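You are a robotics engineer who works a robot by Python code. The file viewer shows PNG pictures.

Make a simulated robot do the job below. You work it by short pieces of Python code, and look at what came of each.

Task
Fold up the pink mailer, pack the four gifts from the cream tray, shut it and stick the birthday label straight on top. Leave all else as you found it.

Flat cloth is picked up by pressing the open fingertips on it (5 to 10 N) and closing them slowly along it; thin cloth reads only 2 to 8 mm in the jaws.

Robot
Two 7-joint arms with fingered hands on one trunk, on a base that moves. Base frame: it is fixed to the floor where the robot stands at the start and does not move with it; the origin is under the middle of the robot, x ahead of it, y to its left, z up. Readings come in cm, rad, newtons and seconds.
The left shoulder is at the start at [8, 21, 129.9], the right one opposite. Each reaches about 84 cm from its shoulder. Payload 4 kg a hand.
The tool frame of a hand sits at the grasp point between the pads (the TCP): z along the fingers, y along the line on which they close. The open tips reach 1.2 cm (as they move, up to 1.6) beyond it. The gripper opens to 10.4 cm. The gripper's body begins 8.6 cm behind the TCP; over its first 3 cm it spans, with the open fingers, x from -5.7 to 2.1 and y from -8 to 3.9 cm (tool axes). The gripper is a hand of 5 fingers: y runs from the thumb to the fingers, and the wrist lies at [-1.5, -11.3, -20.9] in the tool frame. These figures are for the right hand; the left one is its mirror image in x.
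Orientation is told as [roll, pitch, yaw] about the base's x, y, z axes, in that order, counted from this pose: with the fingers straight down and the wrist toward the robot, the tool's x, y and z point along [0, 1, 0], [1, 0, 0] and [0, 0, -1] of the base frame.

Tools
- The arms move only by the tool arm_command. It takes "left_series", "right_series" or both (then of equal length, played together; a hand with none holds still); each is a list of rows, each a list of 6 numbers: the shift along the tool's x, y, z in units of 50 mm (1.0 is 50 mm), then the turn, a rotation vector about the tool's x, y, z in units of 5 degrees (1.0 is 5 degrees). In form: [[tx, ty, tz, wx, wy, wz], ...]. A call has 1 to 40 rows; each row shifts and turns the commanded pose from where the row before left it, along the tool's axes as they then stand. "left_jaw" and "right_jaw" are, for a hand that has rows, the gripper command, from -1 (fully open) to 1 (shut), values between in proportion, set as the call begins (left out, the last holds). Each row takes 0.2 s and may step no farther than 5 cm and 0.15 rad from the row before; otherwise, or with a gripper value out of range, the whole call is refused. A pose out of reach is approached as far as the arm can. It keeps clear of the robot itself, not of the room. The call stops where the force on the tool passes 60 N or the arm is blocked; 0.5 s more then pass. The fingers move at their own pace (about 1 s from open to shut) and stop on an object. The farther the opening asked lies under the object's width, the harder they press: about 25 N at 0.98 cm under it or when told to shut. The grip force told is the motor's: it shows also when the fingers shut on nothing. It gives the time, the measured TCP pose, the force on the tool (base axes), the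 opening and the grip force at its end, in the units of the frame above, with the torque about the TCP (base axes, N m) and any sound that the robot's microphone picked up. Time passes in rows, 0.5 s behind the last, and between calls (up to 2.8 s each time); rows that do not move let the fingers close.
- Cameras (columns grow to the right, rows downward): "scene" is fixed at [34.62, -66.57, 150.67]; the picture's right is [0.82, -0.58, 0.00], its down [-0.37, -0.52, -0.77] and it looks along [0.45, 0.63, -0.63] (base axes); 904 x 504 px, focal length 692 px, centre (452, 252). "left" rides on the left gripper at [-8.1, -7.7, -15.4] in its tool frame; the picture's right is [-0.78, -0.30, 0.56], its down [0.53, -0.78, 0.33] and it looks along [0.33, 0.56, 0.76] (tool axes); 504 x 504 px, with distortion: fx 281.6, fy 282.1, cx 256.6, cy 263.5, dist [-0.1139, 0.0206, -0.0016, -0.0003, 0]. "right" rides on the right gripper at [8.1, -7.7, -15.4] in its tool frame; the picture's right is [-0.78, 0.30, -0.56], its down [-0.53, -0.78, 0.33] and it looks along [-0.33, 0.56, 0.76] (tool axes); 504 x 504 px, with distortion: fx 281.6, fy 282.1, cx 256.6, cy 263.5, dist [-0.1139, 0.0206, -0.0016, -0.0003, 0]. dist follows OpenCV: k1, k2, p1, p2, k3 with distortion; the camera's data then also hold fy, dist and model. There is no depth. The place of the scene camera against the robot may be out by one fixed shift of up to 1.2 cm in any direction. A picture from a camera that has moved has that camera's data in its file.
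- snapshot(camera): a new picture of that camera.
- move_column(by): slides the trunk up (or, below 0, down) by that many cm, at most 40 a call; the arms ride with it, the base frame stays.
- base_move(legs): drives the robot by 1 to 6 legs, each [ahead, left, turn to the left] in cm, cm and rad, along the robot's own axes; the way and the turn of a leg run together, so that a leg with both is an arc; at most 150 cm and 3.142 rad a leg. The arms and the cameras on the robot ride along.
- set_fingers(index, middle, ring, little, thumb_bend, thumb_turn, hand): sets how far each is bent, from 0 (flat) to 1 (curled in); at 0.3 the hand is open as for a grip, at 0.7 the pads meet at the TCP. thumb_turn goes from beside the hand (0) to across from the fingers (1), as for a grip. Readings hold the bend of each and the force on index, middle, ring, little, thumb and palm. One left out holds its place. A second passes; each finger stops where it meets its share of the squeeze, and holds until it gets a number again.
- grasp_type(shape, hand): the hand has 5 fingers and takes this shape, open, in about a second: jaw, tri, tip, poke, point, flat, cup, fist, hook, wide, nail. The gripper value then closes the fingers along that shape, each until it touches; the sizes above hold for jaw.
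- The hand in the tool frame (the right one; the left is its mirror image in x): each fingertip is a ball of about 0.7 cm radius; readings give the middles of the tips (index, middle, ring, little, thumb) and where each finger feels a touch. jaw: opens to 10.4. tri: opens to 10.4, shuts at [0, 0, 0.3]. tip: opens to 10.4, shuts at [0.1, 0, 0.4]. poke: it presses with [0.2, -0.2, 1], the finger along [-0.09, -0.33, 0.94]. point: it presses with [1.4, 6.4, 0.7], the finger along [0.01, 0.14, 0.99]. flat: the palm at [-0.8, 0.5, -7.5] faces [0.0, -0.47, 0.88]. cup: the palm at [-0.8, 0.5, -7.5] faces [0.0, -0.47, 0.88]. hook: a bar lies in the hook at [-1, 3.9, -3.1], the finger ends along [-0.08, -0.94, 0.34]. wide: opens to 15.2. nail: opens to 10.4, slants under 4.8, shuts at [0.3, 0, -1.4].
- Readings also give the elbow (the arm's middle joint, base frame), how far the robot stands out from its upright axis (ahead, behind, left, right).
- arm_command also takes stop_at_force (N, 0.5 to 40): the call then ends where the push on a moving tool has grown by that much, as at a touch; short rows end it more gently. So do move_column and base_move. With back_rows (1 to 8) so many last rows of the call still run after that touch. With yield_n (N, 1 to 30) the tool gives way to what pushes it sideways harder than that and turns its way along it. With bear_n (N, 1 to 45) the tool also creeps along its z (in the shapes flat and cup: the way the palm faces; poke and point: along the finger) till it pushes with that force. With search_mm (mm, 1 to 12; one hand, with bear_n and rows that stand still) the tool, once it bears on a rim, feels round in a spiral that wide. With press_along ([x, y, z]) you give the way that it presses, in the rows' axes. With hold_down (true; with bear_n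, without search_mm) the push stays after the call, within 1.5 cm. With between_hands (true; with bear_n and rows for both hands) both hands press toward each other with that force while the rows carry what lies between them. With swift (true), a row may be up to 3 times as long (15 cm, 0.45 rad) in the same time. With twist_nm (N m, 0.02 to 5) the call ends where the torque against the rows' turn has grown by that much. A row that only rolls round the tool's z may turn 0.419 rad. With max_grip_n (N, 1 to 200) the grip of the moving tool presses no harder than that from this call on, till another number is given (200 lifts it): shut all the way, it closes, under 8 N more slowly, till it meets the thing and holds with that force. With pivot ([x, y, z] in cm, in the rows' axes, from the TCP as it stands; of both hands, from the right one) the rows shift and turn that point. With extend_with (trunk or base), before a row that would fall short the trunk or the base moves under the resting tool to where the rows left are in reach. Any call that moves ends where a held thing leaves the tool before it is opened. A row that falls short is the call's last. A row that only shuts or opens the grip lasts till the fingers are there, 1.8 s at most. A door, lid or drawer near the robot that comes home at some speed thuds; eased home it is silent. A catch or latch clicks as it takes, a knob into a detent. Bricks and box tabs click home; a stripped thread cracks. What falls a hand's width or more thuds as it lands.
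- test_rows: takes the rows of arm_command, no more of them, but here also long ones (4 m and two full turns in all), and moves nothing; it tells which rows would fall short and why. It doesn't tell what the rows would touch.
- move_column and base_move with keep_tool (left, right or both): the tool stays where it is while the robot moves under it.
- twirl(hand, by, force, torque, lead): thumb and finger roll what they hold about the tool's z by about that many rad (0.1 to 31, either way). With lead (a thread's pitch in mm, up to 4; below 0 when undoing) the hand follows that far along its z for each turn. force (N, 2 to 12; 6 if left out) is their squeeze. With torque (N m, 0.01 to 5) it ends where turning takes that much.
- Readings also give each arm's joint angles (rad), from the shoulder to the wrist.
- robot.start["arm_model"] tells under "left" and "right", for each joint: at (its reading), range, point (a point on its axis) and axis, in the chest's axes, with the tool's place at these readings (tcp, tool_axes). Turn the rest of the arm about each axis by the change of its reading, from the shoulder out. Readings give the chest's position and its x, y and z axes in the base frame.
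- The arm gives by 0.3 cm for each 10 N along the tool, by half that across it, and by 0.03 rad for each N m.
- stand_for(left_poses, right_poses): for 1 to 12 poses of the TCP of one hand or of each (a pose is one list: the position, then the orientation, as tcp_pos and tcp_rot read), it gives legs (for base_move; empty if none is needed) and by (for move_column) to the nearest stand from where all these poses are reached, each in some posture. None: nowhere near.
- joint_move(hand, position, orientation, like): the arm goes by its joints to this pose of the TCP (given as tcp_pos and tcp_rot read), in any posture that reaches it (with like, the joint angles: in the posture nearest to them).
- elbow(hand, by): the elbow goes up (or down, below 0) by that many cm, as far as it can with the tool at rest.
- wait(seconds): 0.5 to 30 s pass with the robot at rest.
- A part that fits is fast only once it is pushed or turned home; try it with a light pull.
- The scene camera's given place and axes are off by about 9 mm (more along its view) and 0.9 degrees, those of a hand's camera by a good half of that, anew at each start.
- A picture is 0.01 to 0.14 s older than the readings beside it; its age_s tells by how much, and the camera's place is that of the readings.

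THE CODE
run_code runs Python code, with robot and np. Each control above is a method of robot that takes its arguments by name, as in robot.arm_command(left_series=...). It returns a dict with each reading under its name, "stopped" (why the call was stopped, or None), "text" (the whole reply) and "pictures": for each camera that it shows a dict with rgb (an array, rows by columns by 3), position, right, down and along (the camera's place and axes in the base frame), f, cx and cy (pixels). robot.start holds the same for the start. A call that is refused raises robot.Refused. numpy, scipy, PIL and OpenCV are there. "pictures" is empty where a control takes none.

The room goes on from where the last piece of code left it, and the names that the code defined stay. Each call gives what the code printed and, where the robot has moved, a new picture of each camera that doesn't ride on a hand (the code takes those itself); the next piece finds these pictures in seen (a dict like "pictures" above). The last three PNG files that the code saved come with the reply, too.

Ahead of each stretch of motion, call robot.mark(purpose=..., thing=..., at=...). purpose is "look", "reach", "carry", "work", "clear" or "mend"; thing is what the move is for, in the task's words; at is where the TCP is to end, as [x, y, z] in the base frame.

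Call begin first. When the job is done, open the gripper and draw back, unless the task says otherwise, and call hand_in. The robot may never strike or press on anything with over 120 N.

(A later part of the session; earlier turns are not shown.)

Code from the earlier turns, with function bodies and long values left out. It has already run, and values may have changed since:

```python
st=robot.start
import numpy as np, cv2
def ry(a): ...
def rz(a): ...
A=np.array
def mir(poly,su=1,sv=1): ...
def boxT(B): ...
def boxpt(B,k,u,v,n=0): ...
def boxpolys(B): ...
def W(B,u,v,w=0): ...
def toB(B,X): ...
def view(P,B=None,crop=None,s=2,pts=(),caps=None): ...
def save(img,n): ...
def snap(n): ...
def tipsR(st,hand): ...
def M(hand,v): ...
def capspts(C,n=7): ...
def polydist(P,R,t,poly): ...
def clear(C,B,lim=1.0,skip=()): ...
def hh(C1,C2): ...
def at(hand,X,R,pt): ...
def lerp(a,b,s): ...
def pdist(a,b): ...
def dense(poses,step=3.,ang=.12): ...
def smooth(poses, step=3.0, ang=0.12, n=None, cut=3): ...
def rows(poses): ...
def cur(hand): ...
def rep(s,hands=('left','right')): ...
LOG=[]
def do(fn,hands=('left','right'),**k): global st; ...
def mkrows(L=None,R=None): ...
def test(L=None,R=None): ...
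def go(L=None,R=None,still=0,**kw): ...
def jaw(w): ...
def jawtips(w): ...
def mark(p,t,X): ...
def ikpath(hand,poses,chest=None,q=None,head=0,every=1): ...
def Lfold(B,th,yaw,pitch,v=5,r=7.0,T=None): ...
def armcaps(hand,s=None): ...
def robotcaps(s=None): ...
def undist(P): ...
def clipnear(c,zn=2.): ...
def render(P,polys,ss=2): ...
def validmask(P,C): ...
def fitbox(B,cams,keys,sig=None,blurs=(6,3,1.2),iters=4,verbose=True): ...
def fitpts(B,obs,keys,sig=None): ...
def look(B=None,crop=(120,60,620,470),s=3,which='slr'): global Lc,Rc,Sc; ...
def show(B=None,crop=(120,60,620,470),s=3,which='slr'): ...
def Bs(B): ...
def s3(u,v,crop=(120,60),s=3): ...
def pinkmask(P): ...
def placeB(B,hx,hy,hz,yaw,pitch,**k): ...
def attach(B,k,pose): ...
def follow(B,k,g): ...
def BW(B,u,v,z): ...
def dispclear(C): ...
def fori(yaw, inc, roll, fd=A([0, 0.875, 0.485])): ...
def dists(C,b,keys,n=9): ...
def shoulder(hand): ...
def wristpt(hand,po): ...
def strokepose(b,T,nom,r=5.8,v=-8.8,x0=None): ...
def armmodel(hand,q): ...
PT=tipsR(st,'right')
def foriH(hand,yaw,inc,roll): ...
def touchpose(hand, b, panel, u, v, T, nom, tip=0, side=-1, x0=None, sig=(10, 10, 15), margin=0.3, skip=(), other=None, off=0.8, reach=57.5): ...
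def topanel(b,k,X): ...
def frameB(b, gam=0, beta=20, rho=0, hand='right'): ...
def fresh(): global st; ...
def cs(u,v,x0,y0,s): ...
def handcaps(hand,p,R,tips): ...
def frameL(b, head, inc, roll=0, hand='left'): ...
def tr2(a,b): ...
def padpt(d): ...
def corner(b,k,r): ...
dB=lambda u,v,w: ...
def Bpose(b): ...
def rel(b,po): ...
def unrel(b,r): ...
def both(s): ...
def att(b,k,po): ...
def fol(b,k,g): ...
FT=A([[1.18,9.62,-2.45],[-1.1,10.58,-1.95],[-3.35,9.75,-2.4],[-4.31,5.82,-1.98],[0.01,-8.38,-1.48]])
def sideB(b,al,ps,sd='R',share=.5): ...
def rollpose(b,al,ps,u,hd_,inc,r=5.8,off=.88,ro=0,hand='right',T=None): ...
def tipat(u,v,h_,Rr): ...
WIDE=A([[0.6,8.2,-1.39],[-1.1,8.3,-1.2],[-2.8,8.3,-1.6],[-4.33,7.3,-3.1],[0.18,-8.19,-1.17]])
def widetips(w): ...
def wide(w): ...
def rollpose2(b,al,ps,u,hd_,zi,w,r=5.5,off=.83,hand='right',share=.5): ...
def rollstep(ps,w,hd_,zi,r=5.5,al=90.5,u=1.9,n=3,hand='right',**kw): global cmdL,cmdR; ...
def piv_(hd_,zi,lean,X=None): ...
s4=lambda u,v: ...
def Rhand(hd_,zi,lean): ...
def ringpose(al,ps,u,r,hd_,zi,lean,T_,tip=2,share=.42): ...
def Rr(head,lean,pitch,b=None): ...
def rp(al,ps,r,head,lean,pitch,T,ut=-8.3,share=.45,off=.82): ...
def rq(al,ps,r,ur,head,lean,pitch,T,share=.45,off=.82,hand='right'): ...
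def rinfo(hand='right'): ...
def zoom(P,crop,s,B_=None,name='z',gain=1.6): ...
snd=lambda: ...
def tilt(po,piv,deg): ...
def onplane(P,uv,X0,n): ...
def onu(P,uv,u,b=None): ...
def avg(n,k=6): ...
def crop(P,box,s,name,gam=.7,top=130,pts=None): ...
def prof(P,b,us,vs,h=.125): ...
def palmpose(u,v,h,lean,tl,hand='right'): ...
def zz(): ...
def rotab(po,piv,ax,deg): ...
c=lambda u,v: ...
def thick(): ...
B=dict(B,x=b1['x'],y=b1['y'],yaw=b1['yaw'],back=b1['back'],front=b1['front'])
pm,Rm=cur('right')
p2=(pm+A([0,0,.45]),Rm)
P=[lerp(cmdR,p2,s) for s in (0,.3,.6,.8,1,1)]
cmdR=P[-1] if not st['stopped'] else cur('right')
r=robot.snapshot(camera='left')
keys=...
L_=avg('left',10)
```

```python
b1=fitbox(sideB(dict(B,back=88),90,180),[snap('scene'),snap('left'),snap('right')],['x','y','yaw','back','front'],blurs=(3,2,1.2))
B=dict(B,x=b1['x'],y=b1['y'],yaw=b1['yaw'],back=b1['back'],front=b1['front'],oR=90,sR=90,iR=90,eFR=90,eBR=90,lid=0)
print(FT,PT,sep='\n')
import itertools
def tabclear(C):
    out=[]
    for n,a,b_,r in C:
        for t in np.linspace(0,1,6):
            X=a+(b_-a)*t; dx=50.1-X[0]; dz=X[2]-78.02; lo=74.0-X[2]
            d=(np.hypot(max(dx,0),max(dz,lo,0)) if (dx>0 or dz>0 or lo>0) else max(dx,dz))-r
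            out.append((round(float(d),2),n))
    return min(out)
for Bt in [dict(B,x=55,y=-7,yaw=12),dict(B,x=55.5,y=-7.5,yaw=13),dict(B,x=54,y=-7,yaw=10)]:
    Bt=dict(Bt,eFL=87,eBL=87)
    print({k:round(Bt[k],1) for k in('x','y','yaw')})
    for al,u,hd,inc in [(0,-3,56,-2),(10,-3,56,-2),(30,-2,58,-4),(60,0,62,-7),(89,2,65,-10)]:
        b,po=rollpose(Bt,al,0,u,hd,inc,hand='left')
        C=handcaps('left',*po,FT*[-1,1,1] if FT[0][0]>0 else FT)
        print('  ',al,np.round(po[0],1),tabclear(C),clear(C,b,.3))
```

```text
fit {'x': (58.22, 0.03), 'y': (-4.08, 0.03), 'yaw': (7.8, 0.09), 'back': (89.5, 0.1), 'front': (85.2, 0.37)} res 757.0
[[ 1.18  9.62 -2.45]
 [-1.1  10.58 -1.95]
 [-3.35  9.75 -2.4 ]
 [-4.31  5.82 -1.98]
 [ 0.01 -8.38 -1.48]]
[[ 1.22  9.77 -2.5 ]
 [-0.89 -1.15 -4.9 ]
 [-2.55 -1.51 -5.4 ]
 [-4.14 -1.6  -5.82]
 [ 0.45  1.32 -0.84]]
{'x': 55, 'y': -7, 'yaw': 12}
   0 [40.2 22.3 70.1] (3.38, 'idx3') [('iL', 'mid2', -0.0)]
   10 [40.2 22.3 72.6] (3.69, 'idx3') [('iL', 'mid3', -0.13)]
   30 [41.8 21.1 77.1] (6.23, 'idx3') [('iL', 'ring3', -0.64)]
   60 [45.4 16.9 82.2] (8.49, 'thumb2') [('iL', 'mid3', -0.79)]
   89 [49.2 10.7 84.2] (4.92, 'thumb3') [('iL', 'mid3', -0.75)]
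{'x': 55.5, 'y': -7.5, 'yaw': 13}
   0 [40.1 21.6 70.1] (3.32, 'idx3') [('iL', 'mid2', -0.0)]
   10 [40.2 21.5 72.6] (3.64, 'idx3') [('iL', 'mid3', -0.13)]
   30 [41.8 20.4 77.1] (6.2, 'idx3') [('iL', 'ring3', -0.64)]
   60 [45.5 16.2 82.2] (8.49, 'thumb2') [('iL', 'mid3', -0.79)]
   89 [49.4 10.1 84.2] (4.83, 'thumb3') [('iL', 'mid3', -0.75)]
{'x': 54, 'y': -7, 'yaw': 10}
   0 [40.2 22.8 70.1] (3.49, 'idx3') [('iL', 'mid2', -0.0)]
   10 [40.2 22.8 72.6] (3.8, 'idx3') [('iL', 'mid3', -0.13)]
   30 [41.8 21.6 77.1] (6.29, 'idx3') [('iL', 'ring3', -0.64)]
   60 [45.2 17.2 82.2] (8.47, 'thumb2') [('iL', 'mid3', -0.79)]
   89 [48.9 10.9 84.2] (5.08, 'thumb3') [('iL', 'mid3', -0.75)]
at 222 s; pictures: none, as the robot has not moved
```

```python
print(WIDE, st['left_joint angles'])
def chk(hand,poses,q=None,lab=''):
    ch=A(st['chest position']); q=A(st[hand+'_joint angles']) if q is None else q
    return ikpath(hand,poses,q=q,every=max(1,len(poses)//5))
Bt=dict(B,x=55.5,y=-7.3,yaw=11,eFL=87,eBL=87)
KL=[]
for al,ps,u,hd,inc in [(0,0,-3,56,-2),(10,0,-3,56,-2),(30,0,-2,58,-4),(60,0,0,62,-7),(89,0,2,65,-10),(90,25,2,65,-4),(90,50,2,65,1)]:
    b,po=rollpose(Bt,al,ps,u,hd,inc,hand='left'); KL.append(po)
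    C=handcaps('left',*po,FT)
    print('  ',al,ps,np.round(po[0],1),tabclear(C),clear(C,b,.3))
for ps,w,hd,zi in [(70,13,65,0),(100,10,70,30),(130,8,80,60),(150,7,88,85)]:
    b,po=rollpose2(Bt,90,ps,1.9,hd,zi,w,hand='left'); KL.append(po)
    C=handcaps('left',*po,widetips(w))
    print('  ',ps,np.round(po[0],1),np.round(toB(Bt,po[0]),1),clear(C,b,.3))
q=chk('left',dense([cur('left')]+KL))
print([ (e[0],e[1] if len(e)>2 else '') for e in LOG[-1:]][0][0])
for e in LOG[-45:-20]:
    d=e[-1]; print(d['time_s'],e[0],d['right_tcp_pos'],np.round(np.degrees(d['right_tcp_rot'])),d['right_gripper_width'],d['right_finger forces'],d['right_elbow'])
```

```text
[[ 0.6   8.2  -1.39]
 [-1.1   8.3  -1.2 ]
 [-2.8   8.3  -1.6 ]
 [-4.33  7.3  -3.1 ]
 [ 0.18 -8.19 -1.17]] [-0.202, 0.562, 0.745, 1.093, 1.079, -1.306, -0.281]
   0 0 [41.2 22.3 70.1] (0.8, 'ring3') [('iL', 'idx2', -0.31)]
   10 0 [41.2 22.2 72.6] (1.55, 'ring3') [('iL', 'idx2', -0.11)]
   30 0 [42.8 21.1 77.1] (3.49, 'lit3') [('iL', 'idx3', 0.02)]
   60 0 [46.3 16.8 82.2] (7.53, 'thumb2') [('iL', 'idx3', 0.05)]
   89 0 [50.1 10.5 84.2] (4.09, 'thumb3') [('iL', 'mid3', 0.08)]
   90 25 [50.1  8.3 84.8] (4.94, 'thumb3') [('iL', 'idx3', 0.05)]
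   90 50 [50.2  6.5 84.2] (5.08, 'thumb3') [('iL', 'mid3', 0.08)]
   70 [55.4 -1.6 81.9] [1.  5.6 3.8] [('base', 'thumb1', -1.45), ('eFL', 'idx1', -0.96), ('eBL', 'lit2', 0.02), ('oL', 'thumb1', -1.4), ('sL', 'mid1', -0.97), ('iL', 'idx1', -0.81), ('table', 'wrist', -2.76)]
   100 [53.7  0.7 81.5] [-0.2  8.1  3.3] [('base', 'thumb2', -0.11), ('oL', 'idx1', -0.12), ('sL', 'idx1', -0.29), ('iL', 'idx1', -0.29), ('table', 'thumb2', -1.0)]
   130 [53.6  2.9 81.5] [ 0.1 10.3  3.4] [('iL', 'mid3', 0.03), ('table', 'thumb3', -0.09)]
   150 [53.9  4.3 82.1] [ 0.7 11.7  3.9] [('iL', 'mid3', 0.03)]
0 e 0.0 q [-0.2   0.57  0.74  1.08  1.08 -1.3  -0.29] elb [25. 17. 85.] wr [52. 30. 86.]
9 e 0.0 q [-0.12 -0.02  0.72  1.59  1.23 -1.44 -1.28] elb [ 8. 20. 81.] wr [33. 37. 83.]
18 e 0.0 q [-0.23  0.07  0.71  1.84  1.2  -1.5  -1.21] elb [11. 20. 81.] wr [35. 33. 93.]
27 e 0.01 q [-0.52  0.07  0.61  1.54  1.64 -1.03 -1.6 ] elb [10. 20. 81.] wr [40. 23. 84.]
36 e 0.0 q [-0.38  0.16  0.45  1.3   1.82 -1.12 -1.83] elb [13. 19. 81.] wr [43. 21. 80.]
45 e 0.0 q [-0.08  0.58  0.04  1.44  0.77 -1.67 -1.05] elb [25. 20. 85.] wr [ 51.  19. 100.]
46 e 0.0 q [-0.05  0.65 -0.05  1.4   0.73 -1.72 -1.01] elb [27. 20. 86.] wr [ 52.  17. 102.]
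arm_command
142.5 arm_command [53.61, -14.04, 82.71] [82. -1. -0.] 16.3 [0.1, 1.2, 0.0, 9.7, 0.0, 1.0] [12.4, -38.59, 86.99]
144.2 arm_command [53.61, -14.05, 82.71] [82. -1. -0.] 16.3 [0.0, 1.3, 0.0, 9.9, 0.0, 1.0] [12.4, -38.59, 86.99]
146.9 arm_command [53.63, -14.05, 82.7] [82. -1. -0.] 16.3 [0.1, 2.3, 0.0, 10.3, 0.0, 1.2] [12.4, -38.59, 86.99]
148.5 arm_command [53.7, -13.78, 82.52] [81. -1. -0.] 16.3 [0.0, 0.1, 0.0, 7.0, 0.1, 3.1] [12.58, -38.66, 87.14]
150.0 arm_command [53.77, -14.06, 82.49] [81. -1. -0.] 16.3 [0.0, 0.0, 0.1, 6.9, 0.1, 2.1] [12.68, -38.63, 87.08]
151.4 set_fingers [53.81, -14.19, 82.59] [81. -1. -0.] 16.55 [0.2, 0.1, 0.0, 9.1, 0.0, 1.2] [12.97, -38.79, 87.19]
152.8 arm_command [53.18, -15.05, 83.99] [82. -0. -0.] 16.55 [0.0, 0.1, 0.1, 0.1, 0.0, 0.0] [11.88, -39.43, 87.49]
156.9 arm_command [40.93, -31.75, 69.23] [  0. -31.  46.] 16.55 [0.1, 0.0, 0.0, 0.1, 0.1, 0.1] [1.57, -45.26, 95.85]
159.6 arm_command [44.62, -28.28, 79.88] [  0. -37.  50.] 16.43 [0.7, 0.5, 0.0, 0.0, 0.1, 0.1] [3.03, -47.38, 98.82]
162.1 arm_command [49.76, -19.09, 84.68] [  0. -40.  56.] 16.44 [0.0, 0.6, 0.0, 0.0, 0.1, 0.1] [10.39, -47.38, 96.87]
164.4 arm_command [50.49, -15.86, 84.44] [  0. -29.  61.] 16.89 [0.0, 2.0, 0.0, 0.1, 0.0, 0.0] [16.35, -49.29, 102.97]
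166.8 arm_command [52.58, -14.45, 83.59] [ -0. -14.  76.] 15.22 [0.6, 3.1, 0.0, 0.1, 0.1, 0.0] [25.54, -46.39, 108.62]
167.9 arm_command [52.92, -13.84, 83.74] [ -1. -12.  78.] 13.02 [8.4, 5.7, 1.2, 0.0, 0.0, 0.0] [26.83, -45.72, 109.0]
172.3 arm_command [48.5, -6.39, 84.83] [ -9. -11.   4.] 12.49 [0.2, 0.9, 0.0, 0.0, 0.0, 0.1] [35.46, -35.63, 103.49]
173.4 arm_command [48.69, -5.44, 84.34] [ -2. -12.   2.] 12.53 [0.0, 2.3, 0.0, 0.1, 0.1, 0.1] [34.29, -36.5, 101.73]
174.5 arm_command [50.27, -5.3, 85.07] [ -2. -13.  -0.] 10.08 [0.0, 0.7, 0.0, 0.0, 0.9, 0.1] [34.68, -36.15, 102.64]
177.2 arm_command [50.63, -5.37, 83.93] [-2. -4.  1.] 4.39 [0.0, 0.0, 1.3, 0.0, 0.6, 0.1] [34.77, -36.34, 102.58]
178.7 arm_command [50.48, -6.7, 82.8] [-2. -0.  7.] 6.71 [0.0, 0.0, 1.0, 0.1, 0.1, 0.0] [33.18, -38.32, 102.74]
181.1 arm_command [49.79, -13.08, 83.24] [-3.  1. 56.] 6.81 [0.1, 0.1, 1.6, 0.1, 0.0, 0.0] [25.7, -46.5, 106.58]
183.3 arm_command [53.18, -15.61, 83.05] [-0. -2. 89.] 6.85 [0.2, 1.0, 0.4, 0.1, 0.1, 0.0] [28.76, -43.56, 103.78]
185.0 arm_command [53.66, -15.55, 81.9] [-0.  0. 94.] 5.56 [0.8, 0.4, 0.0, 0.1, 0.1, 0.0] [29.91, -42.34, 103.67]
188.8 arm_command [53.62, -15.7, 81.93] [-0.  0. 94.] 2.76 [5.0, 0.9, 0.0, 0.0, 10.6, 0.0] [29.96, -42.31, 103.64]
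189.4 wait [53.62, -15.72, 81.91] [-0.  0. 94.] 2.54 [5.5, 1.9, 0.0, 0.1, 12.2, 0.1] [29.96, -42.31, 103.64]
190.8 arm_command [53.63, -16.01, 81.2] [-0. -0. 94.] 2.33 [6.8, 1.8, 1.1, 0.1, 12.4, 0.0] [29.73, -42.73, 103.47]
192.9 arm_command [53.7, -16.1, 80.93] [-1. -0. 94.] 2.01 [10.9, 1.8, 2.7, 0.1, 21.9, 0.1] [29.43, -42.4, 103.01]
at 222 s; pictures: none, as the robot has not moved
```

```python
def Tb(b): return A([b['x'],b['y'],b['z']]),rz(b['yaw'])
def carry(po,b0,b1):
    p0,Ra=Tb(b0); p1,Rb=Tb(b1); Q=Rb@Ra.T; return (p1+Q@(po[0]-p0),Q@po[1])
Bt=dict(B,x=55.4,y=-7.2,yaw=10.5)
cmdL=cur('left'); pm,Rm=cur('right')
Rv=Rr(89,0,0)
kR=[cmdR,(pm+A([0,0,1.6])+dB(.3,-.25,0),lerp((pm,Rm),(pm,Rv),.25)[1]),(W(B,-3.8,-11.3,7.5),lerp((pm,Rm),(pm,Rv),.8)[1]),(W(B,-3.2,-11.0,11),Rv),(W(Bt,-1.2,-4,11),Rr(89,0,0,Bt))]
PR=smooth(kR,step=2.2,ang=.1)
TW=widetips(4.6)
for po in PR[::2]: print(np.round(toB(B,po[0]),1),clear(handcaps('right',*po,TW),B,.3))
n=len(PR); i0=next(i for i,p in enumerate(PR) if toB(B,p[0])[2]>9.6); print(n,i0)
m=max(n-1-i0,6); PR=PR+[PR[-1]]*(i0+m+1-n)
Lt=carry(cmdL,B,Bt)
ss=lambda s:s*s*(3-2*s)
PL=[cmdL]*i0+[lerp(cmdL,Lt,ss(j/m)) for j in range(m+1)]
print(len(PL),len(PR)); test(L=PL,R=PR)
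```

```text
[ -5.5 -11.    2.2] [('eBR', 'lit1', 0.22), ('oR', 'lit1', -0.91), ('sR', 'lit1', -0.82), ('iR', 'lit1', -0.94), ('table', 'thumb3', 0.28)]
[ -5.  -11.3   4.4] []
[ -3.9 -11.3   7.5] []
[ -3.4 -10.3  10.7] []
[-4.1 -7.3 11. ] []
10 6
13 13
TEST: every row is in reach
left fingertips at the last pose, as now bent (base frame): [[60.7, 6.7, 83.2], [60.7, 7.0, 82.1], [60.5, 7.8, 80.5], [60.9, 9.4, 79.3], [59.4, 6.7, 82.8]]
right fingertips at the last pose, as now bent (base frame): [[54.0, -9.9, 89.0], [55.8, -9.6, 88.7], [58.1, -9.1, 89.2], [59.0, -3.8, 92.0], [55.4, -12.8, 88.8]]
at 222 s; pictures: scene
```

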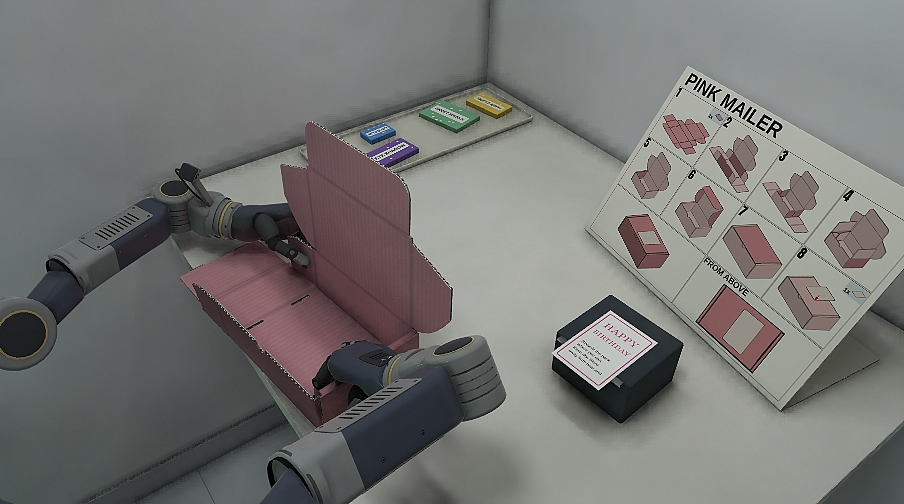

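```python
mark('clear','pink mailer right wall',PR[-1][0])
go(R=PR[:3],right_jaw=wide(3.6),max_grip_n=12); cmdR=PR[2] if not st['stopped'] else cur('right'); rinfo(); snd()
zz()
```

```text
t 223.2 stopped: None
  right p [54.87, -15.77, 82.4] rpy [11.1 -9.6 93.9] F [0.0, 0.6, -0.5] w 3.17 ff [0.0, 0.1, 0.1, 0.0, 0.0, 0.0] elb [32.46, -39.51, 102.42] q [ 0.61  1.28 -1.43  0.87  2.1  -1.53 -1.39]
  > left_touch: [[-1.13, 0.01, 0.35], [1.07, -0.29, 0.11], [2.69, -0.6, 0.06], -, [0.15, -0.49, 0.29]]
  > right joints allow a turn about the tool's z of: [4.014, -0.698]
  err right [ 0.05  0.14 -0.14] 1.2
right tips [[0.78, 2.7, 0.39], [-0.93, 2.51, 0.53], [-3.22, 2.59, 0.04], [-4.86, 7.5, -3.52], [0.03, -2.53, 0.32]] ff [0.0, 0.1, 0.1, 0.0, 0.0, 0.0] grip 0.1
  box [[-5.6, -8.4, 4.5], [-3.9, -8.6, 4.0], [-1.6, -8.7, 4.0], [1.0, -4.5, 8.0], [-5.2, -13.6, 3.5]] [ -4.91 -11.12   4.25]
[]
at 224 s; pictures: scene, l.png, r.png
```

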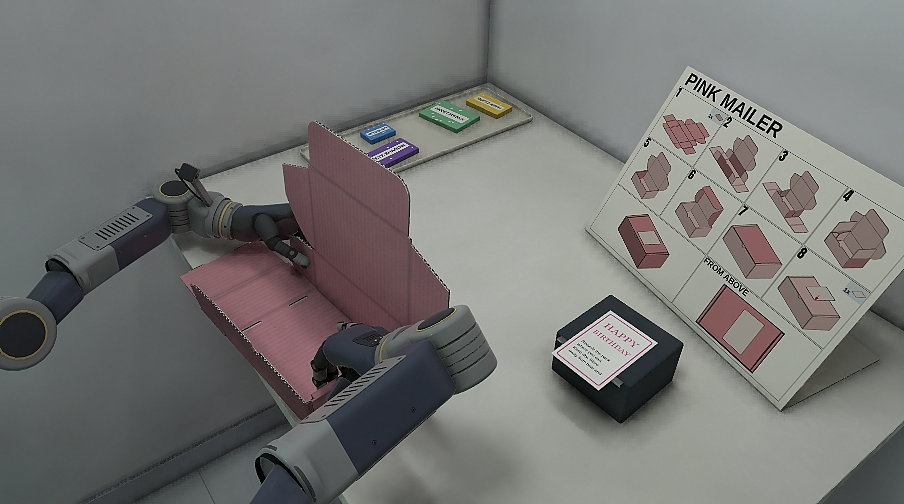

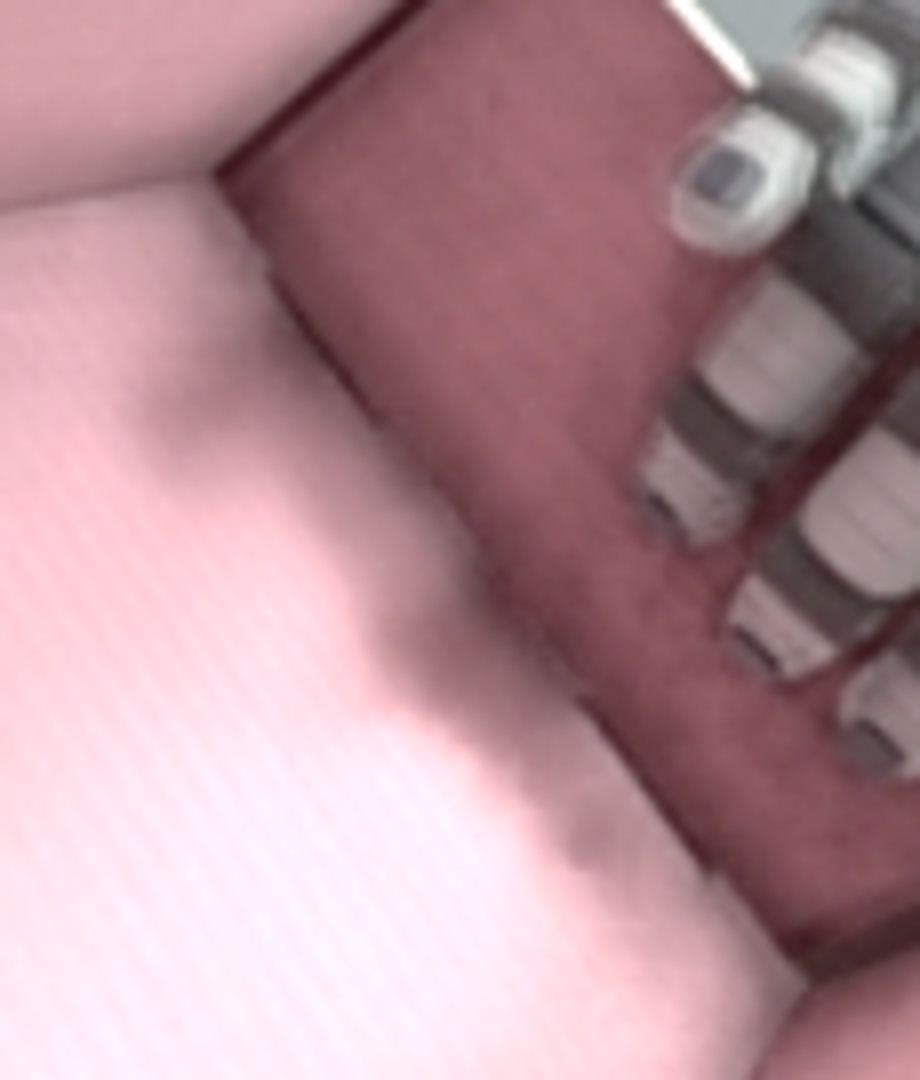

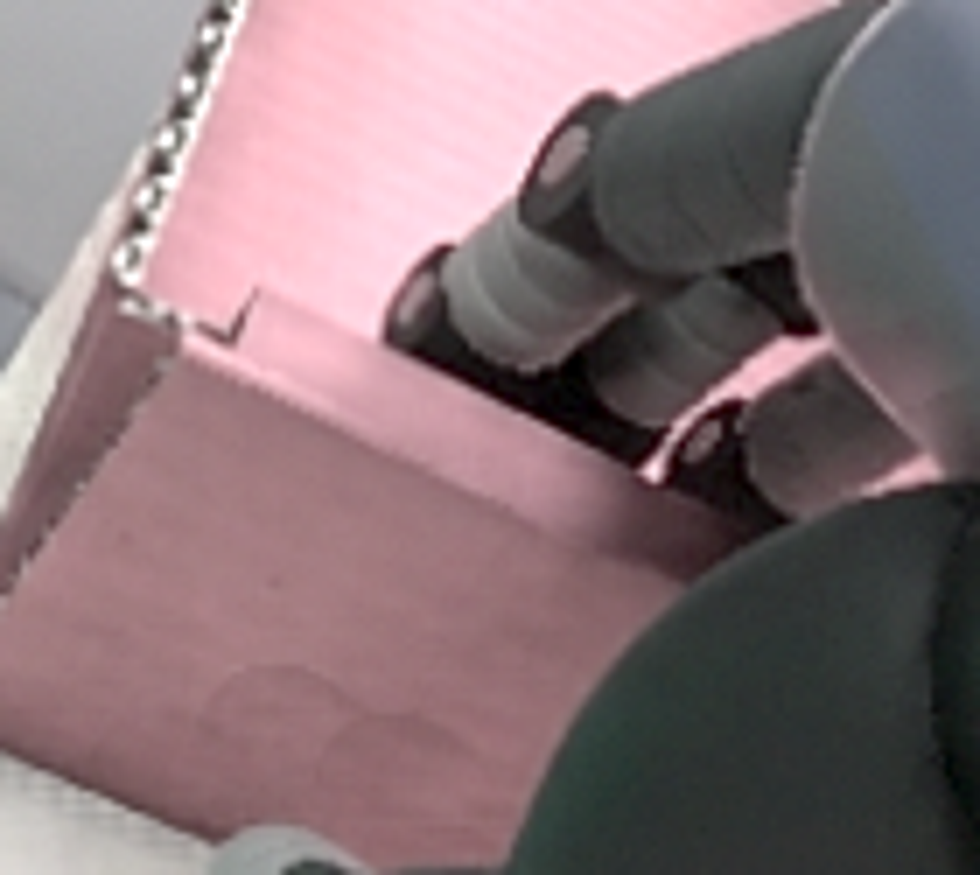

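```python
cmdL=cur('left')
Lt=carry(cmdL,B,Bt)
PL=[cmdL]*i0+[lerp(cmdL,Lt,ss(j/m)) for j in range(m+1)]
mark('carry','pink mailer',Lt[0])
go(L=PL[2:],R=PR[2:],right_jaw=wide(7)); 
cmdR=PR[-1] if not st['stopped'] else cur('right'); cmdL=PL[-1] if not st['stopped'] else cur('left'); snd()
b1=fitbox(dict(Bt,yaw=12),[snap('scene'),snap('left'),snap('right')],['x','y','yaw','back','front'],blurs=(6,3,2,1.2))
look(b1,crop=(150,200,480,490),s=4)
```

```text
t 226.5 stopped: None
  left p [60.25, 6.99, 82.93] rpy [-74.5  -7.4   3.7] F [0.0, -0.4, -0.2] w 0.0 ff [10.7, 4.1, 2.0, 0.1, 16.7, 0.0] elb [19.06, 15.78, 82.44] q [-0.38  0.38  0.77  1.32  1.15 -1.18 -0.18]
  right p [55.06, -11.33, 89.17] rpy [ 1.  -0.3 98.6] F [0.3, 0.7, 0.4] w 6.95 ff [0.0, 0.1, 0.0, 0.1, 0.0, 0.0] elb [33.87, -39.45, 107.23] q [ 0.6   1.45 -1.43  1.16  2.02 -1.41 -1.2 ]
  > left_touch: [[-0.68, 0.02, 0.4], [1.04, -0.22, 0.24], [2.7, -0.5, -0.12], -, [0.23, -0.29, 0.3]]
  > left joints allow a turn about the tool's z of: [1.396, -1.92]
  > right joints allow a turn about the tool's z of: [4.189, -1.571]
  err left [-0.16 -0.08  0.  ] 0.3
  err right [0.11 0.02 0.02] 1.4
[]
fit {'x': (53.86, 0.03), 'y': (-6.71, 0.02), 'yaw': (5.5, 0.11), 'back': (87.58, 0.13), 'front': (85.3, 0.35)} res 859.9
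at 227 s; pictures: scene, s.png, l.png, r.png
```

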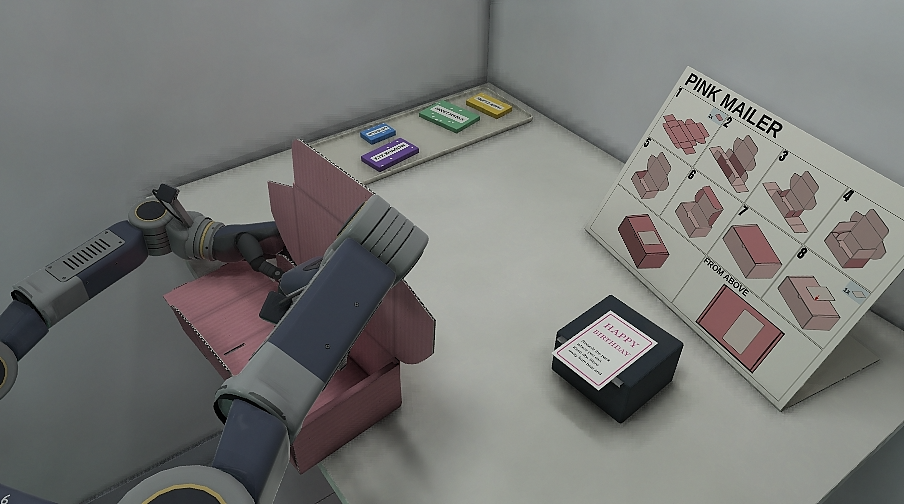

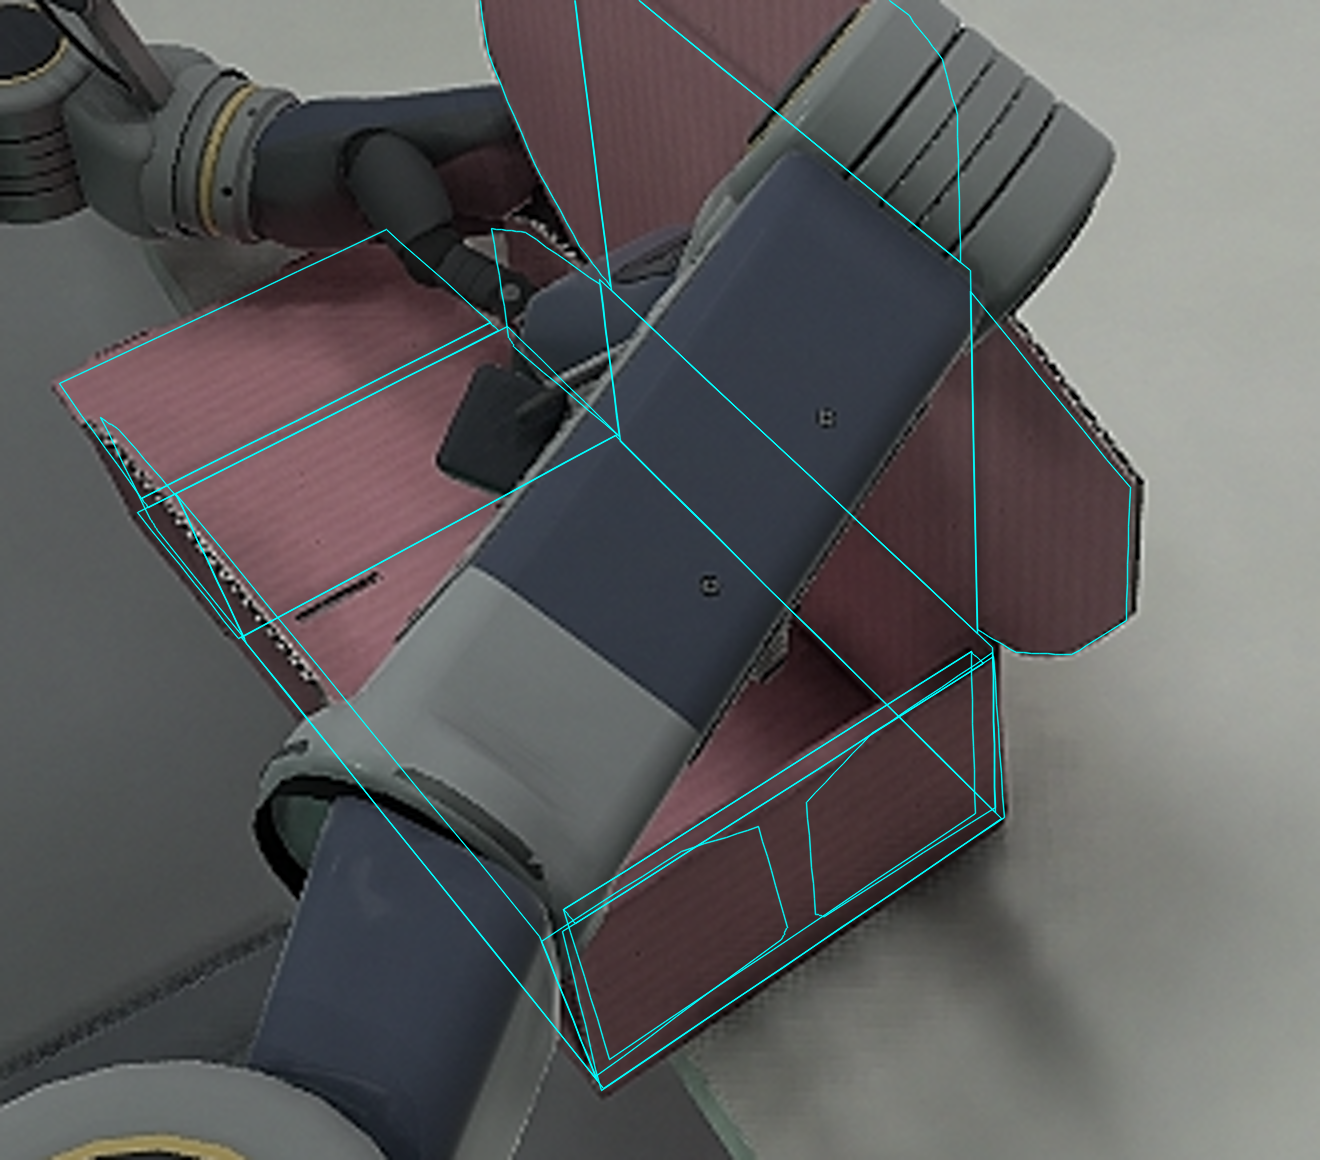

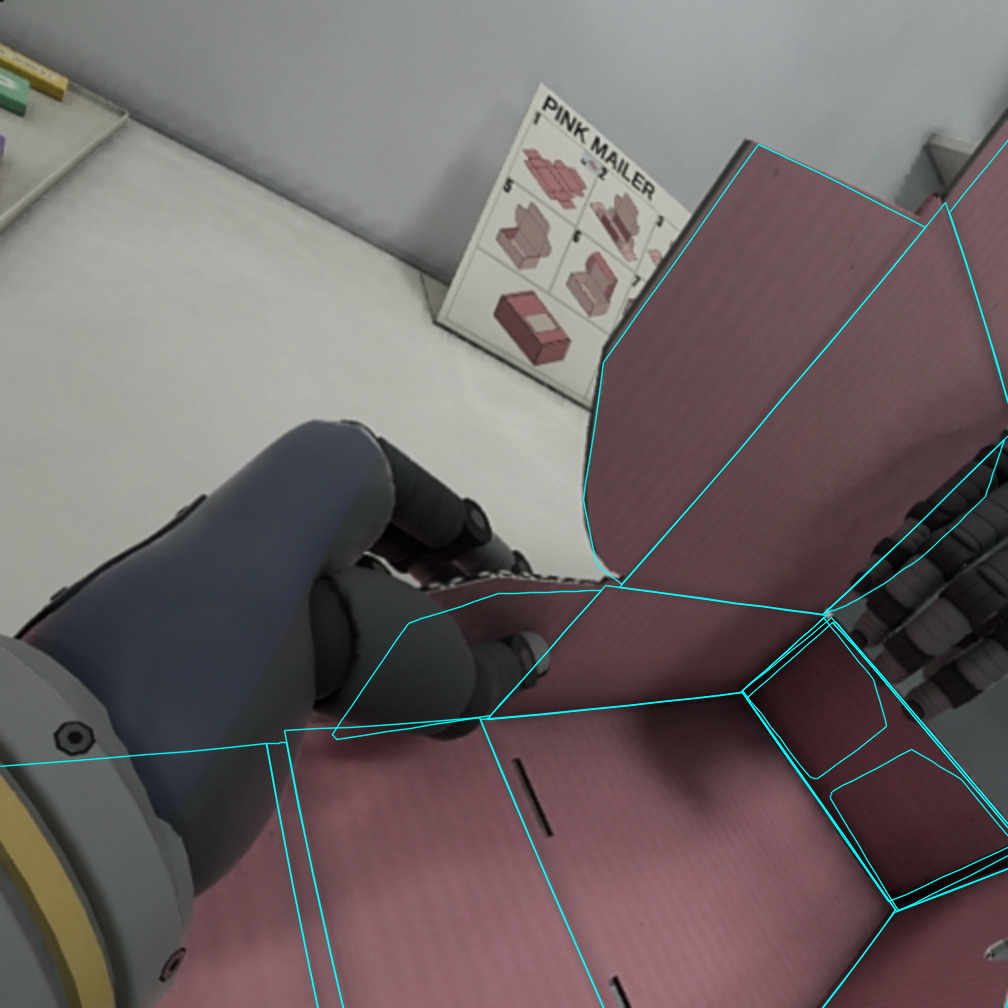

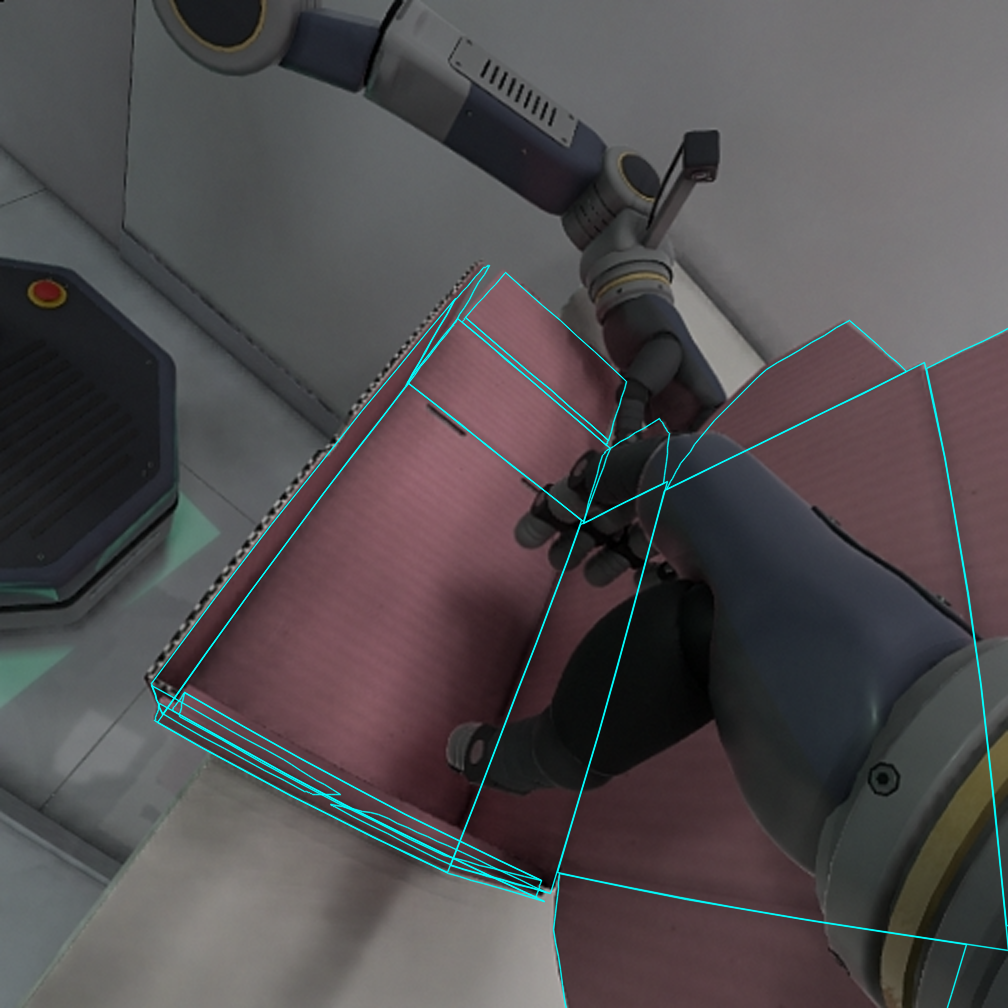

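```python
B=dict(B,x=b1['x'],y=b1['y'],yaw=b1['yaw'],back=b1['back'],front=b1['front'])
hold=(W(B,-.5,-4,.9),Rr(89,0,0))
P=smooth([cmdR,(W(B,-.3,-4,7),hold[1]),(W(B,-.5,-4,2.2),hold[1])],step=2.6,ang=.1)+[(W(B,-.5,-4,1.5),hold[1]),hold,hold]
print(clear(handcaps('right',*hold,widetips(7)),B,1.0))
mark('reach','pink mailer floor',hold[0])
go(R=P); cmdR=P[-1] if not st['stopped'] else cur('right'); rinfo(); snd()
```

```text
[('base', 'mid3', -0.61), ('table', 'mid3', -0.4)]
t 228.8 stopped: None
  right p [53.68, -10.48, 79.49] rpy [ 0.7 -0.5 93.9] F [-0.7, 0.8, 7.6] w 6.94 ff [0.0, 4.8, 0.1, 0.0, 2.3, 0.0] elb [31.86, -39.59, 102.25] q [ 0.64  1.26 -1.54  1.21  1.88 -1.21 -1.2 ]
  > left_touch: [[-0.74, 0.14, 0.41], [1.11, -0.34, 0.21], [2.56, -0.66, -0.16], -, [0.28, -0.39, 0.33]]
  > right_touch: [-, [-1.15, 4.17, 1.17], -, -, [0.46, -4.91, 1.08]]
  > right joints allow a turn about the tool's z of: [3.84, -1.92]
  err right [-0.07  0.26  0.44] 1.1
right tips [[0.58, 4.2, 0.48], [-1.05, 4.18, 0.42], [-2.69, 4.3, -0.05], [-4.26, 4.42, -1.24], [-0.01, -4.45, 0.26]] ff [0.0, 4.8, 0.1, 0.0, 2.3, 0.0] grip 0.0
  box [[-1.0, 0.5, 0.9], [0.6, 0.4, 0.9], [2.3, 0.5, 1.4], [3.9, 0.6, 2.6], [-0.7, -8.2, 1.0]] [-0.54 -3.73  1.34]
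[]
at 229 s; pictures: scene
```

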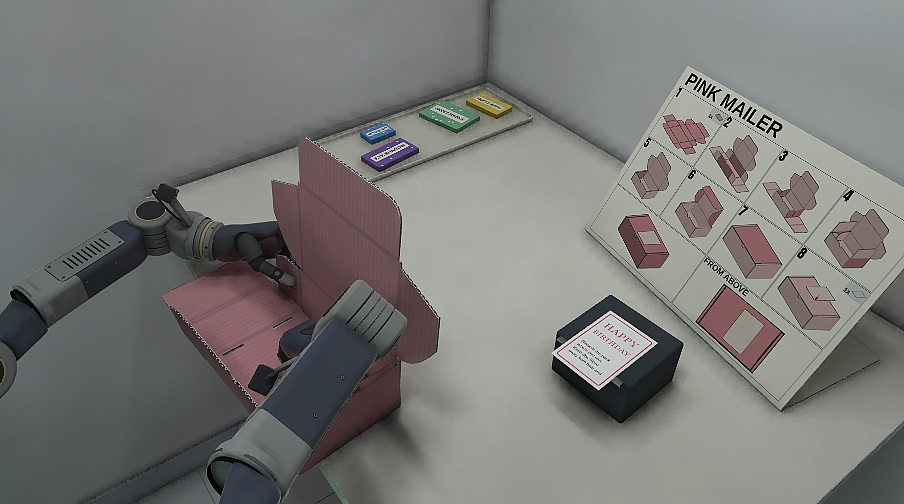

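```python
def earpose(b,k,th,hd,inc,ro=0,s=5.0,hh_=3.8,T=WIDE,hand='left'):
    bb=dict(b,**{k:th}); sg=1 if k[1]=='B' else -1; sv=1 if k[2]=='L' else -1
    R=fori(b['yaw']+hd,inc,ro); m=A([-1,1,1]) if hand=='left' else A([1,1,1])
    o=boxpt(bb,k,sg*(7.4+hh_),sv*(11.15+s),0); en=boxpt(bb,k,sg*(7.4+hh_),sv*(11.15+s),1)-o
    sc=A([(R@(t*m))@en for t in T[:3]]); w=np.exp((sc-sc.max())/.5); w/=w.sum()
    tp=(T[:3]*m*w[:,None]).sum(0)
    p=o-en*2.2-R@tp
    for it in range(8):
        d=[c[2] for c in clear(handcaps(hand,p,R,T),bb,9) if c[0]==k][0]
        p=p+en*d*.9
        if abs(d)<.02: break
    return bb,(p,R)
RC=handcaps('right',*cur('right'),A(st['right_fingertips']))
b0=dict(B,eBL=0,eFL=0)
EB=[];EF=[]
for th,hd,inc in [(-12,-72,40),(15,-72,40),(45,-72,40),(75,-70,40),(105,-68,40),(135,-65,42),(155,-62,44),(170,-60,46)]:
    bb,po=earpose(b0,'eBL',th,hd,inc); EB.append(po); C=handcaps('left',*po,WIDE)
    print(th,np.round([toB(B,po[0]+po[1]@(t*[-1,1,1])) for t in WIDE[[0,1,2,4]]],1).tolist(),clear(C,bb,.8),hh(C,RC))
b0=dict(B,eBL=88,eFL=0)
for th,hd,inc in [(-12,-88,40),(15,-88,40),(45,-88,40),(75,-88,40),(105,-90,40),(135,-92,42),(155,-94,44),(170,-96,46)]:
    bb,po=earpose(b0,'eFL',th,hd,inc); EF.append(po); C=handcaps('left',*po,WIDE)
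    print(th,np.round([toB(B,po[0]+po[1]@(t*[-1,1,1])) for t in WIDE[[0,1,2,4]]],1).tolist(),clear(C,bb,.8),hh(C,RC))
q=chk('left',dense([cur('left')]+EB+EF))
```

```text
-12 [[10.2, 15.7, 3.7], [11.8, 16.1, 3.5], [13.4, 16.6, 3.9], [5.6, 31.1, 6.6]] [('eBL', 'idx2', 0.01)] (14.6, 'idx3', 'ring2')
15 [[7.4, 16.3, 3.8], [9.1, 16.8, 3.6], [10.7, 17.2, 4.0], [2.8, 31.8, 6.7]] [('eBL', 'idx2', -0.0)] (14.1, 'idx3', 'ring2')
45 [[4.7, 15.4, 3.9], [6.3, 15.8, 3.7], [7.9, 16.3, 4.1], [0.1, 30.8, 6.8]] [('eBL', 'idx2', -0.0)] (12.5, 'idx2', 'mid1')
75 [[2.7, 13.3, 4.0], [4.3, 13.8, 3.8], [5.9, 14.3, 4.2], [-2.4, 28.6, 6.9]] [('eBL', 'idx3', 0.0)] (10.0, 'idx2', 'mid1')
105 [[1.2, 10.4, 4.0], [2.8, 11.0, 3.8], [4.4, 11.6, 4.2], [-4.5, 25.5, 6.9]] [('eBL', 'mid2', -0.0)] (7.0, 'idx2', 'mid1')
135 [[0.7, 7.2, 3.9], [2.2, 7.9, 3.7], [3.8, 8.5, 4.1], [-5.7, 21.9, 7.4]] [('eBL', 'ring3', -0.0)] (3.8, 'idx2', 'mid1')
155 [[1.4, 5.8, 3.8], [2.9, 6.6, 3.6], [4.4, 7.3, 4.0], [-5.7, 20.0, 7.8]] [('eBL', 'lit3', -0.0)] (2.3, 'idx2', 'mid1')
170 [[2.1, 5.0, 3.8], [3.6, 5.8, 3.5], [5.2, 6.6, 3.9], [-5.4, 18.8, 8.3]] [('back', 'lit3', 0.6), ('eBL', 'lit3', -0.0)] (1.7, 'idx2', 'mid1')
-12 [[-15.1, 15.4, 3.3], [-13.4, 15.4, 3.1], [-11.7, 15.4, 3.5], [-15.2, 31.6, 6.2]] [('eFL', 'lit2', -0.0)] (16.0, 'lit3', 'idx1')
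15 [[-11.9, 16.6, 3.5], [-10.2, 16.6, 3.3], [-8.5, 16.6, 3.7], [-12.1, 32.7, 6.5]] [('eFL', 'lit3', -0.0)] (15.5, 'ring3', 'idx2')
45 [[-8.5, 15.8, 3.8], [-6.8, 15.8, 3.6], [-5.1, 15.8, 4.0], [-8.7, 31.9, 6.7]] [('eFL', 'lit3', 0.0)] (13.5, 'ring2', 'mid1')
75 [[-5.8, 13.4, 4.1], [-4.1, 13.4, 3.9], [-2.4, 13.4, 4.3], [-5.9, 29.6, 7.0]] [('eFL', 'ring3', -0.0)] (10.4, 'ring3', 'mid1')
105 [[-3.6, 10.9, 4.2], [-1.9, 10.8, 4.0], [-0.2, 10.7, 4.4], [-3.1, 27.0, 7.1]] [('eFL', 'idx3', -0.0), ('eBL', 'lit3', -0.75)] (7.4, 'ring3', 'mid1')
135 [[-3.7, 8.3, 4.1], [-2.0, 8.2, 3.9], [-0.3, 8.0, 4.3], [-2.8, 24.3, 7.6]] [('eFL', 'idx3', -0.0), ('eBL', 'lit2', 0.59)] (4.7, 'ring2', 'mid1')
155 [[-4.9, 7.0, 4.0], [-3.2, 6.8, 3.8], [-1.5, 6.6, 4.2], [-3.4, 22.8, 8.1]] [('eFL', 'idx3', 0.0)] (3.6, 'ring2', 'mid1')
170 [[-6.0, 6.4, 3.9], [-4.3, 6.2, 3.7], [-2.7, 5.9, 4.1], [-4.0, 22.0, 8.5]] [('eFL', 'idx2', 0.0)] (3.1, 'lit3', 'mid1')
0 e 0.0 q [-0.38  0.39  0.77  1.31  1.15 -1.18 -0.19] elb [19. 16. 83.] wr [47. 27. 86.]
8 e 0.0 q [ 0.07  0.74  0.27  1.11  0.78 -1.66 -0.64] elb [29. 22. 88.] wr [56. 31. 97.]
16 e 0.0 q [ 0.25  0.8  -0.26  1.28  0.63 -1.83 -0.97] elb [30. 27. 89.] wr [ 55.  25. 105.]
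24 e 0.0 q [ 0.04  0.69 -0.39  1.56  0.5  -1.85 -0.45] elb [28. 22. 87.] wr [ 49.  12. 106.]
32 e 0.0 q [ 0.84  0.51 -0.92  1.98  0.95 -1.98 -0.86] elb [18. 32. 84.] wr [ 39.  24. 104.]
40 e 0.0 q [ 0.25  0.75 -0.55  1.51  0.83 -1.91 -0.91] elb [29. 27. 88.] wr [ 51.  16. 106.]
42 e 0.0 q [ 0.21  0.79 -0.65  1.53  0.85 -1.92 -0.85] elb [30. 26. 89.] wr [ 49.  12. 106.]
at 229 s; pictures: none, as the robot has not moved
```

```python
def sh(po,u=0,v=0,h=0): return (po[0]+dB(u,v,h),po[1])
def pathclear(hand,P,T,b,lim=.5,other=None,tab=False):
    w={}
    for i,po in enumerate(P):
        C=handcaps(hand,*po,T)
        for k,c,d in clear(C,b,lim):
            if k not in w or d<w[k][0]: w[k]=(d,c,i)
        if other is not None:
            d=hh(C,other)
            if 'other' not in w or d[0]<w['other'][0]: w['other']=(*d,i)
        if tab:
            d=tabclear(C)
            if 'edge' not in w or d[0]<w['edge'][0]: w['edge']=(*d,i)
    return w
cmdL=cur('left')
mid=sh(lerp(cmdL,EB[0],.5),0,2.5,1.0)
P0=smooth([cmdL,mid,sh(EB[0],0,.5,.3)],step=3,ang=.14)
print(len(P0),pathclear('left',P0,WIDE,dict(B,eBL=0,eFL=0),1.0))
P1=smooth([cmdL,mid]+EB,step=1.8,ang=.14)
print(len(P1)); test(L=P1)
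tr=[EB[-1],sh(EB[-3],-1,1,3.5),sh(lerp(EB[-3],EF[0],.5),0,1,7),sh(EF[0],1,.5,6),sh(EF[0],1.2,.5,1)]
P2=smooth(tr+EF[1:],step=2.2,ang=.14)
print(len(P2),pathclear('left',smooth(tr,step=1.5),WIDE,dict(B,eBL=170,eFL=0),1.0))
```

```text
16 {}
26
TEST: every row is in reach
left fingertips at the last pose, as now bent (base frame): [[50.9, 4.8, 82.6], [52.4, 6.0, 82.7], [53.5, 7.0, 83.1], [55.1, 7.5, 84.2], [50.8, 6.2, 83.0]]
22 {'back': (0.6, 'lit3', 0), 'eBL': (-0.0, 'lit3', 0), 'eFL': (0.23, 'lit3', 18)}
at 229 s; pictures: scene
```

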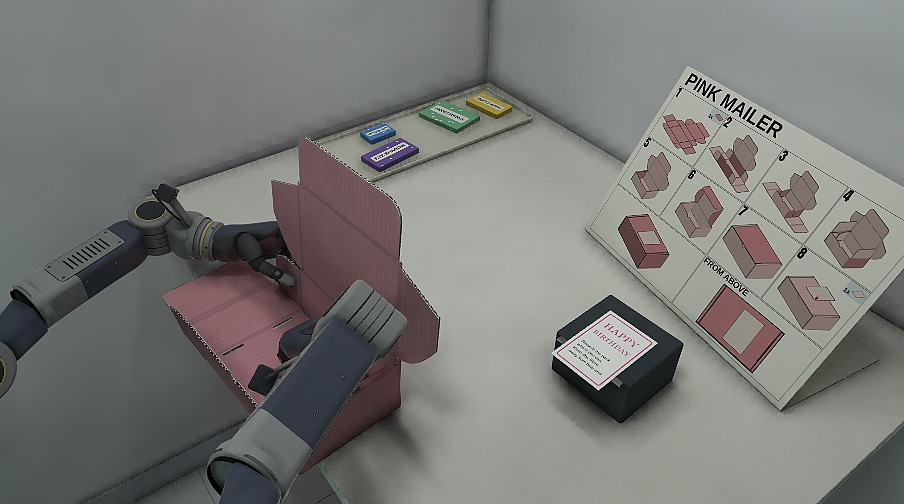

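```python
mark('work','pink mailer back left ear',P1[-1][0])
do('grasp_type',hands=('left',),shape='wide',hand='left')
print(st['left_fingertips'])
q=tilt(cmdR,cmdR[0],1.2); hold2=(q[0]+A([0,0,-.35]),q[1])
go(L=P1,R=[cmdR,lerp(cmdR,hold2,.5)]+[hold2]*(len(P1)-2))
cmdR=hold2 if not st['stopped'] else cur('right'); cmdL=P1[-1] if not st['stopped'] else cur('left'); rinfo('left'); snd()
look(dict(B,eBL=170,eFL=0),crop=(150,200,480,490),s=4)
```

```text
t 229.7 stopped: None
  left p [60.21, 7.17, 83.02] rpy [-74.6  -7.6   3.7] F [0.1, -0.2, 0.1] w 14.51 ff [0.0, 0.1, 0.0, 0.0, 0.0, 0.0] elb [19.14, 16.0, 82.99] q [-0.38  0.38  0.77  1.32  1.16 -1.18 -0.18]
  > right_touch: [-, [-1.22, 4.19, 1.17], -, -, [0.42, -4.93, 1.15]]
[[-0.57, 7.88, -1.18], [1.08, 7.91, -0.89], [3.09, 7.77, -1.32], [4.68, 7.08, -2.94], [0.15, -7.82, -1.13]]
t 235.9 stopped: None
  left p [51.17, 5.31, 83.21] rpy [  0.2  16.9 -54.3] F [-2.1, 0.8, -0.1] w 15.18 ff [0.0, 0.0, 0.0, 1.6, 0.0, 0.1] elb [27.68, 16.87, 86.95] q [-0.24  0.7  -0.04  1.51  0.25 -1.92 -0.55]
  right p [53.89, -10.43, 79.42] rpy [ 0.7 -1.  93.6] F [0.5, -0.4, 12.0] w 6.94 ff [0.0, 0.8, 0.0, 0.0, 11.4, 0.0] elb [31.78, -39.73, 102.16] q [ 0.64  1.26 -1.54  1.2   1.89 -1.21 -1.2 ]
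  > left_touch: [-, -, -, [4.95, 8.43, -3.83], -]
  > right_touch: [-, [-1.22, 4.12, 1.17], -, -, [0.29, -5.02, 1.08]]
  > left joints allow a turn about the tool's z of: [1.571, -2.793]
  > right joints allow a turn about the tool's z of: [3.84, -1.92]
  err left [-0.04 -0.23  0.24] 0.2
  err right [0.14 0.31 0.72] 1.1
left tips [[-0.61, 8.16, -1.36], [1.06, 8.36, -1.35], [2.7, 8.34, -1.72], [4.64, 7.78, -3.92], [-0.01, -8.41, -1.47]] ff [0.0, 0.0, 0.0, 1.6, 0.0, 0.1] grip 0.0
  box [[2.1, 4.8, 4.0], [3.6, 5.5, 3.9], [5.1, 6.2, 4.3], [6.8, 7.1, 6.6], [-5.4, 18.8, 8.9]] [-1.53 12.23  5.06]
[]
at 236 s; pictures: scene, s.png, l.png, r.png
```

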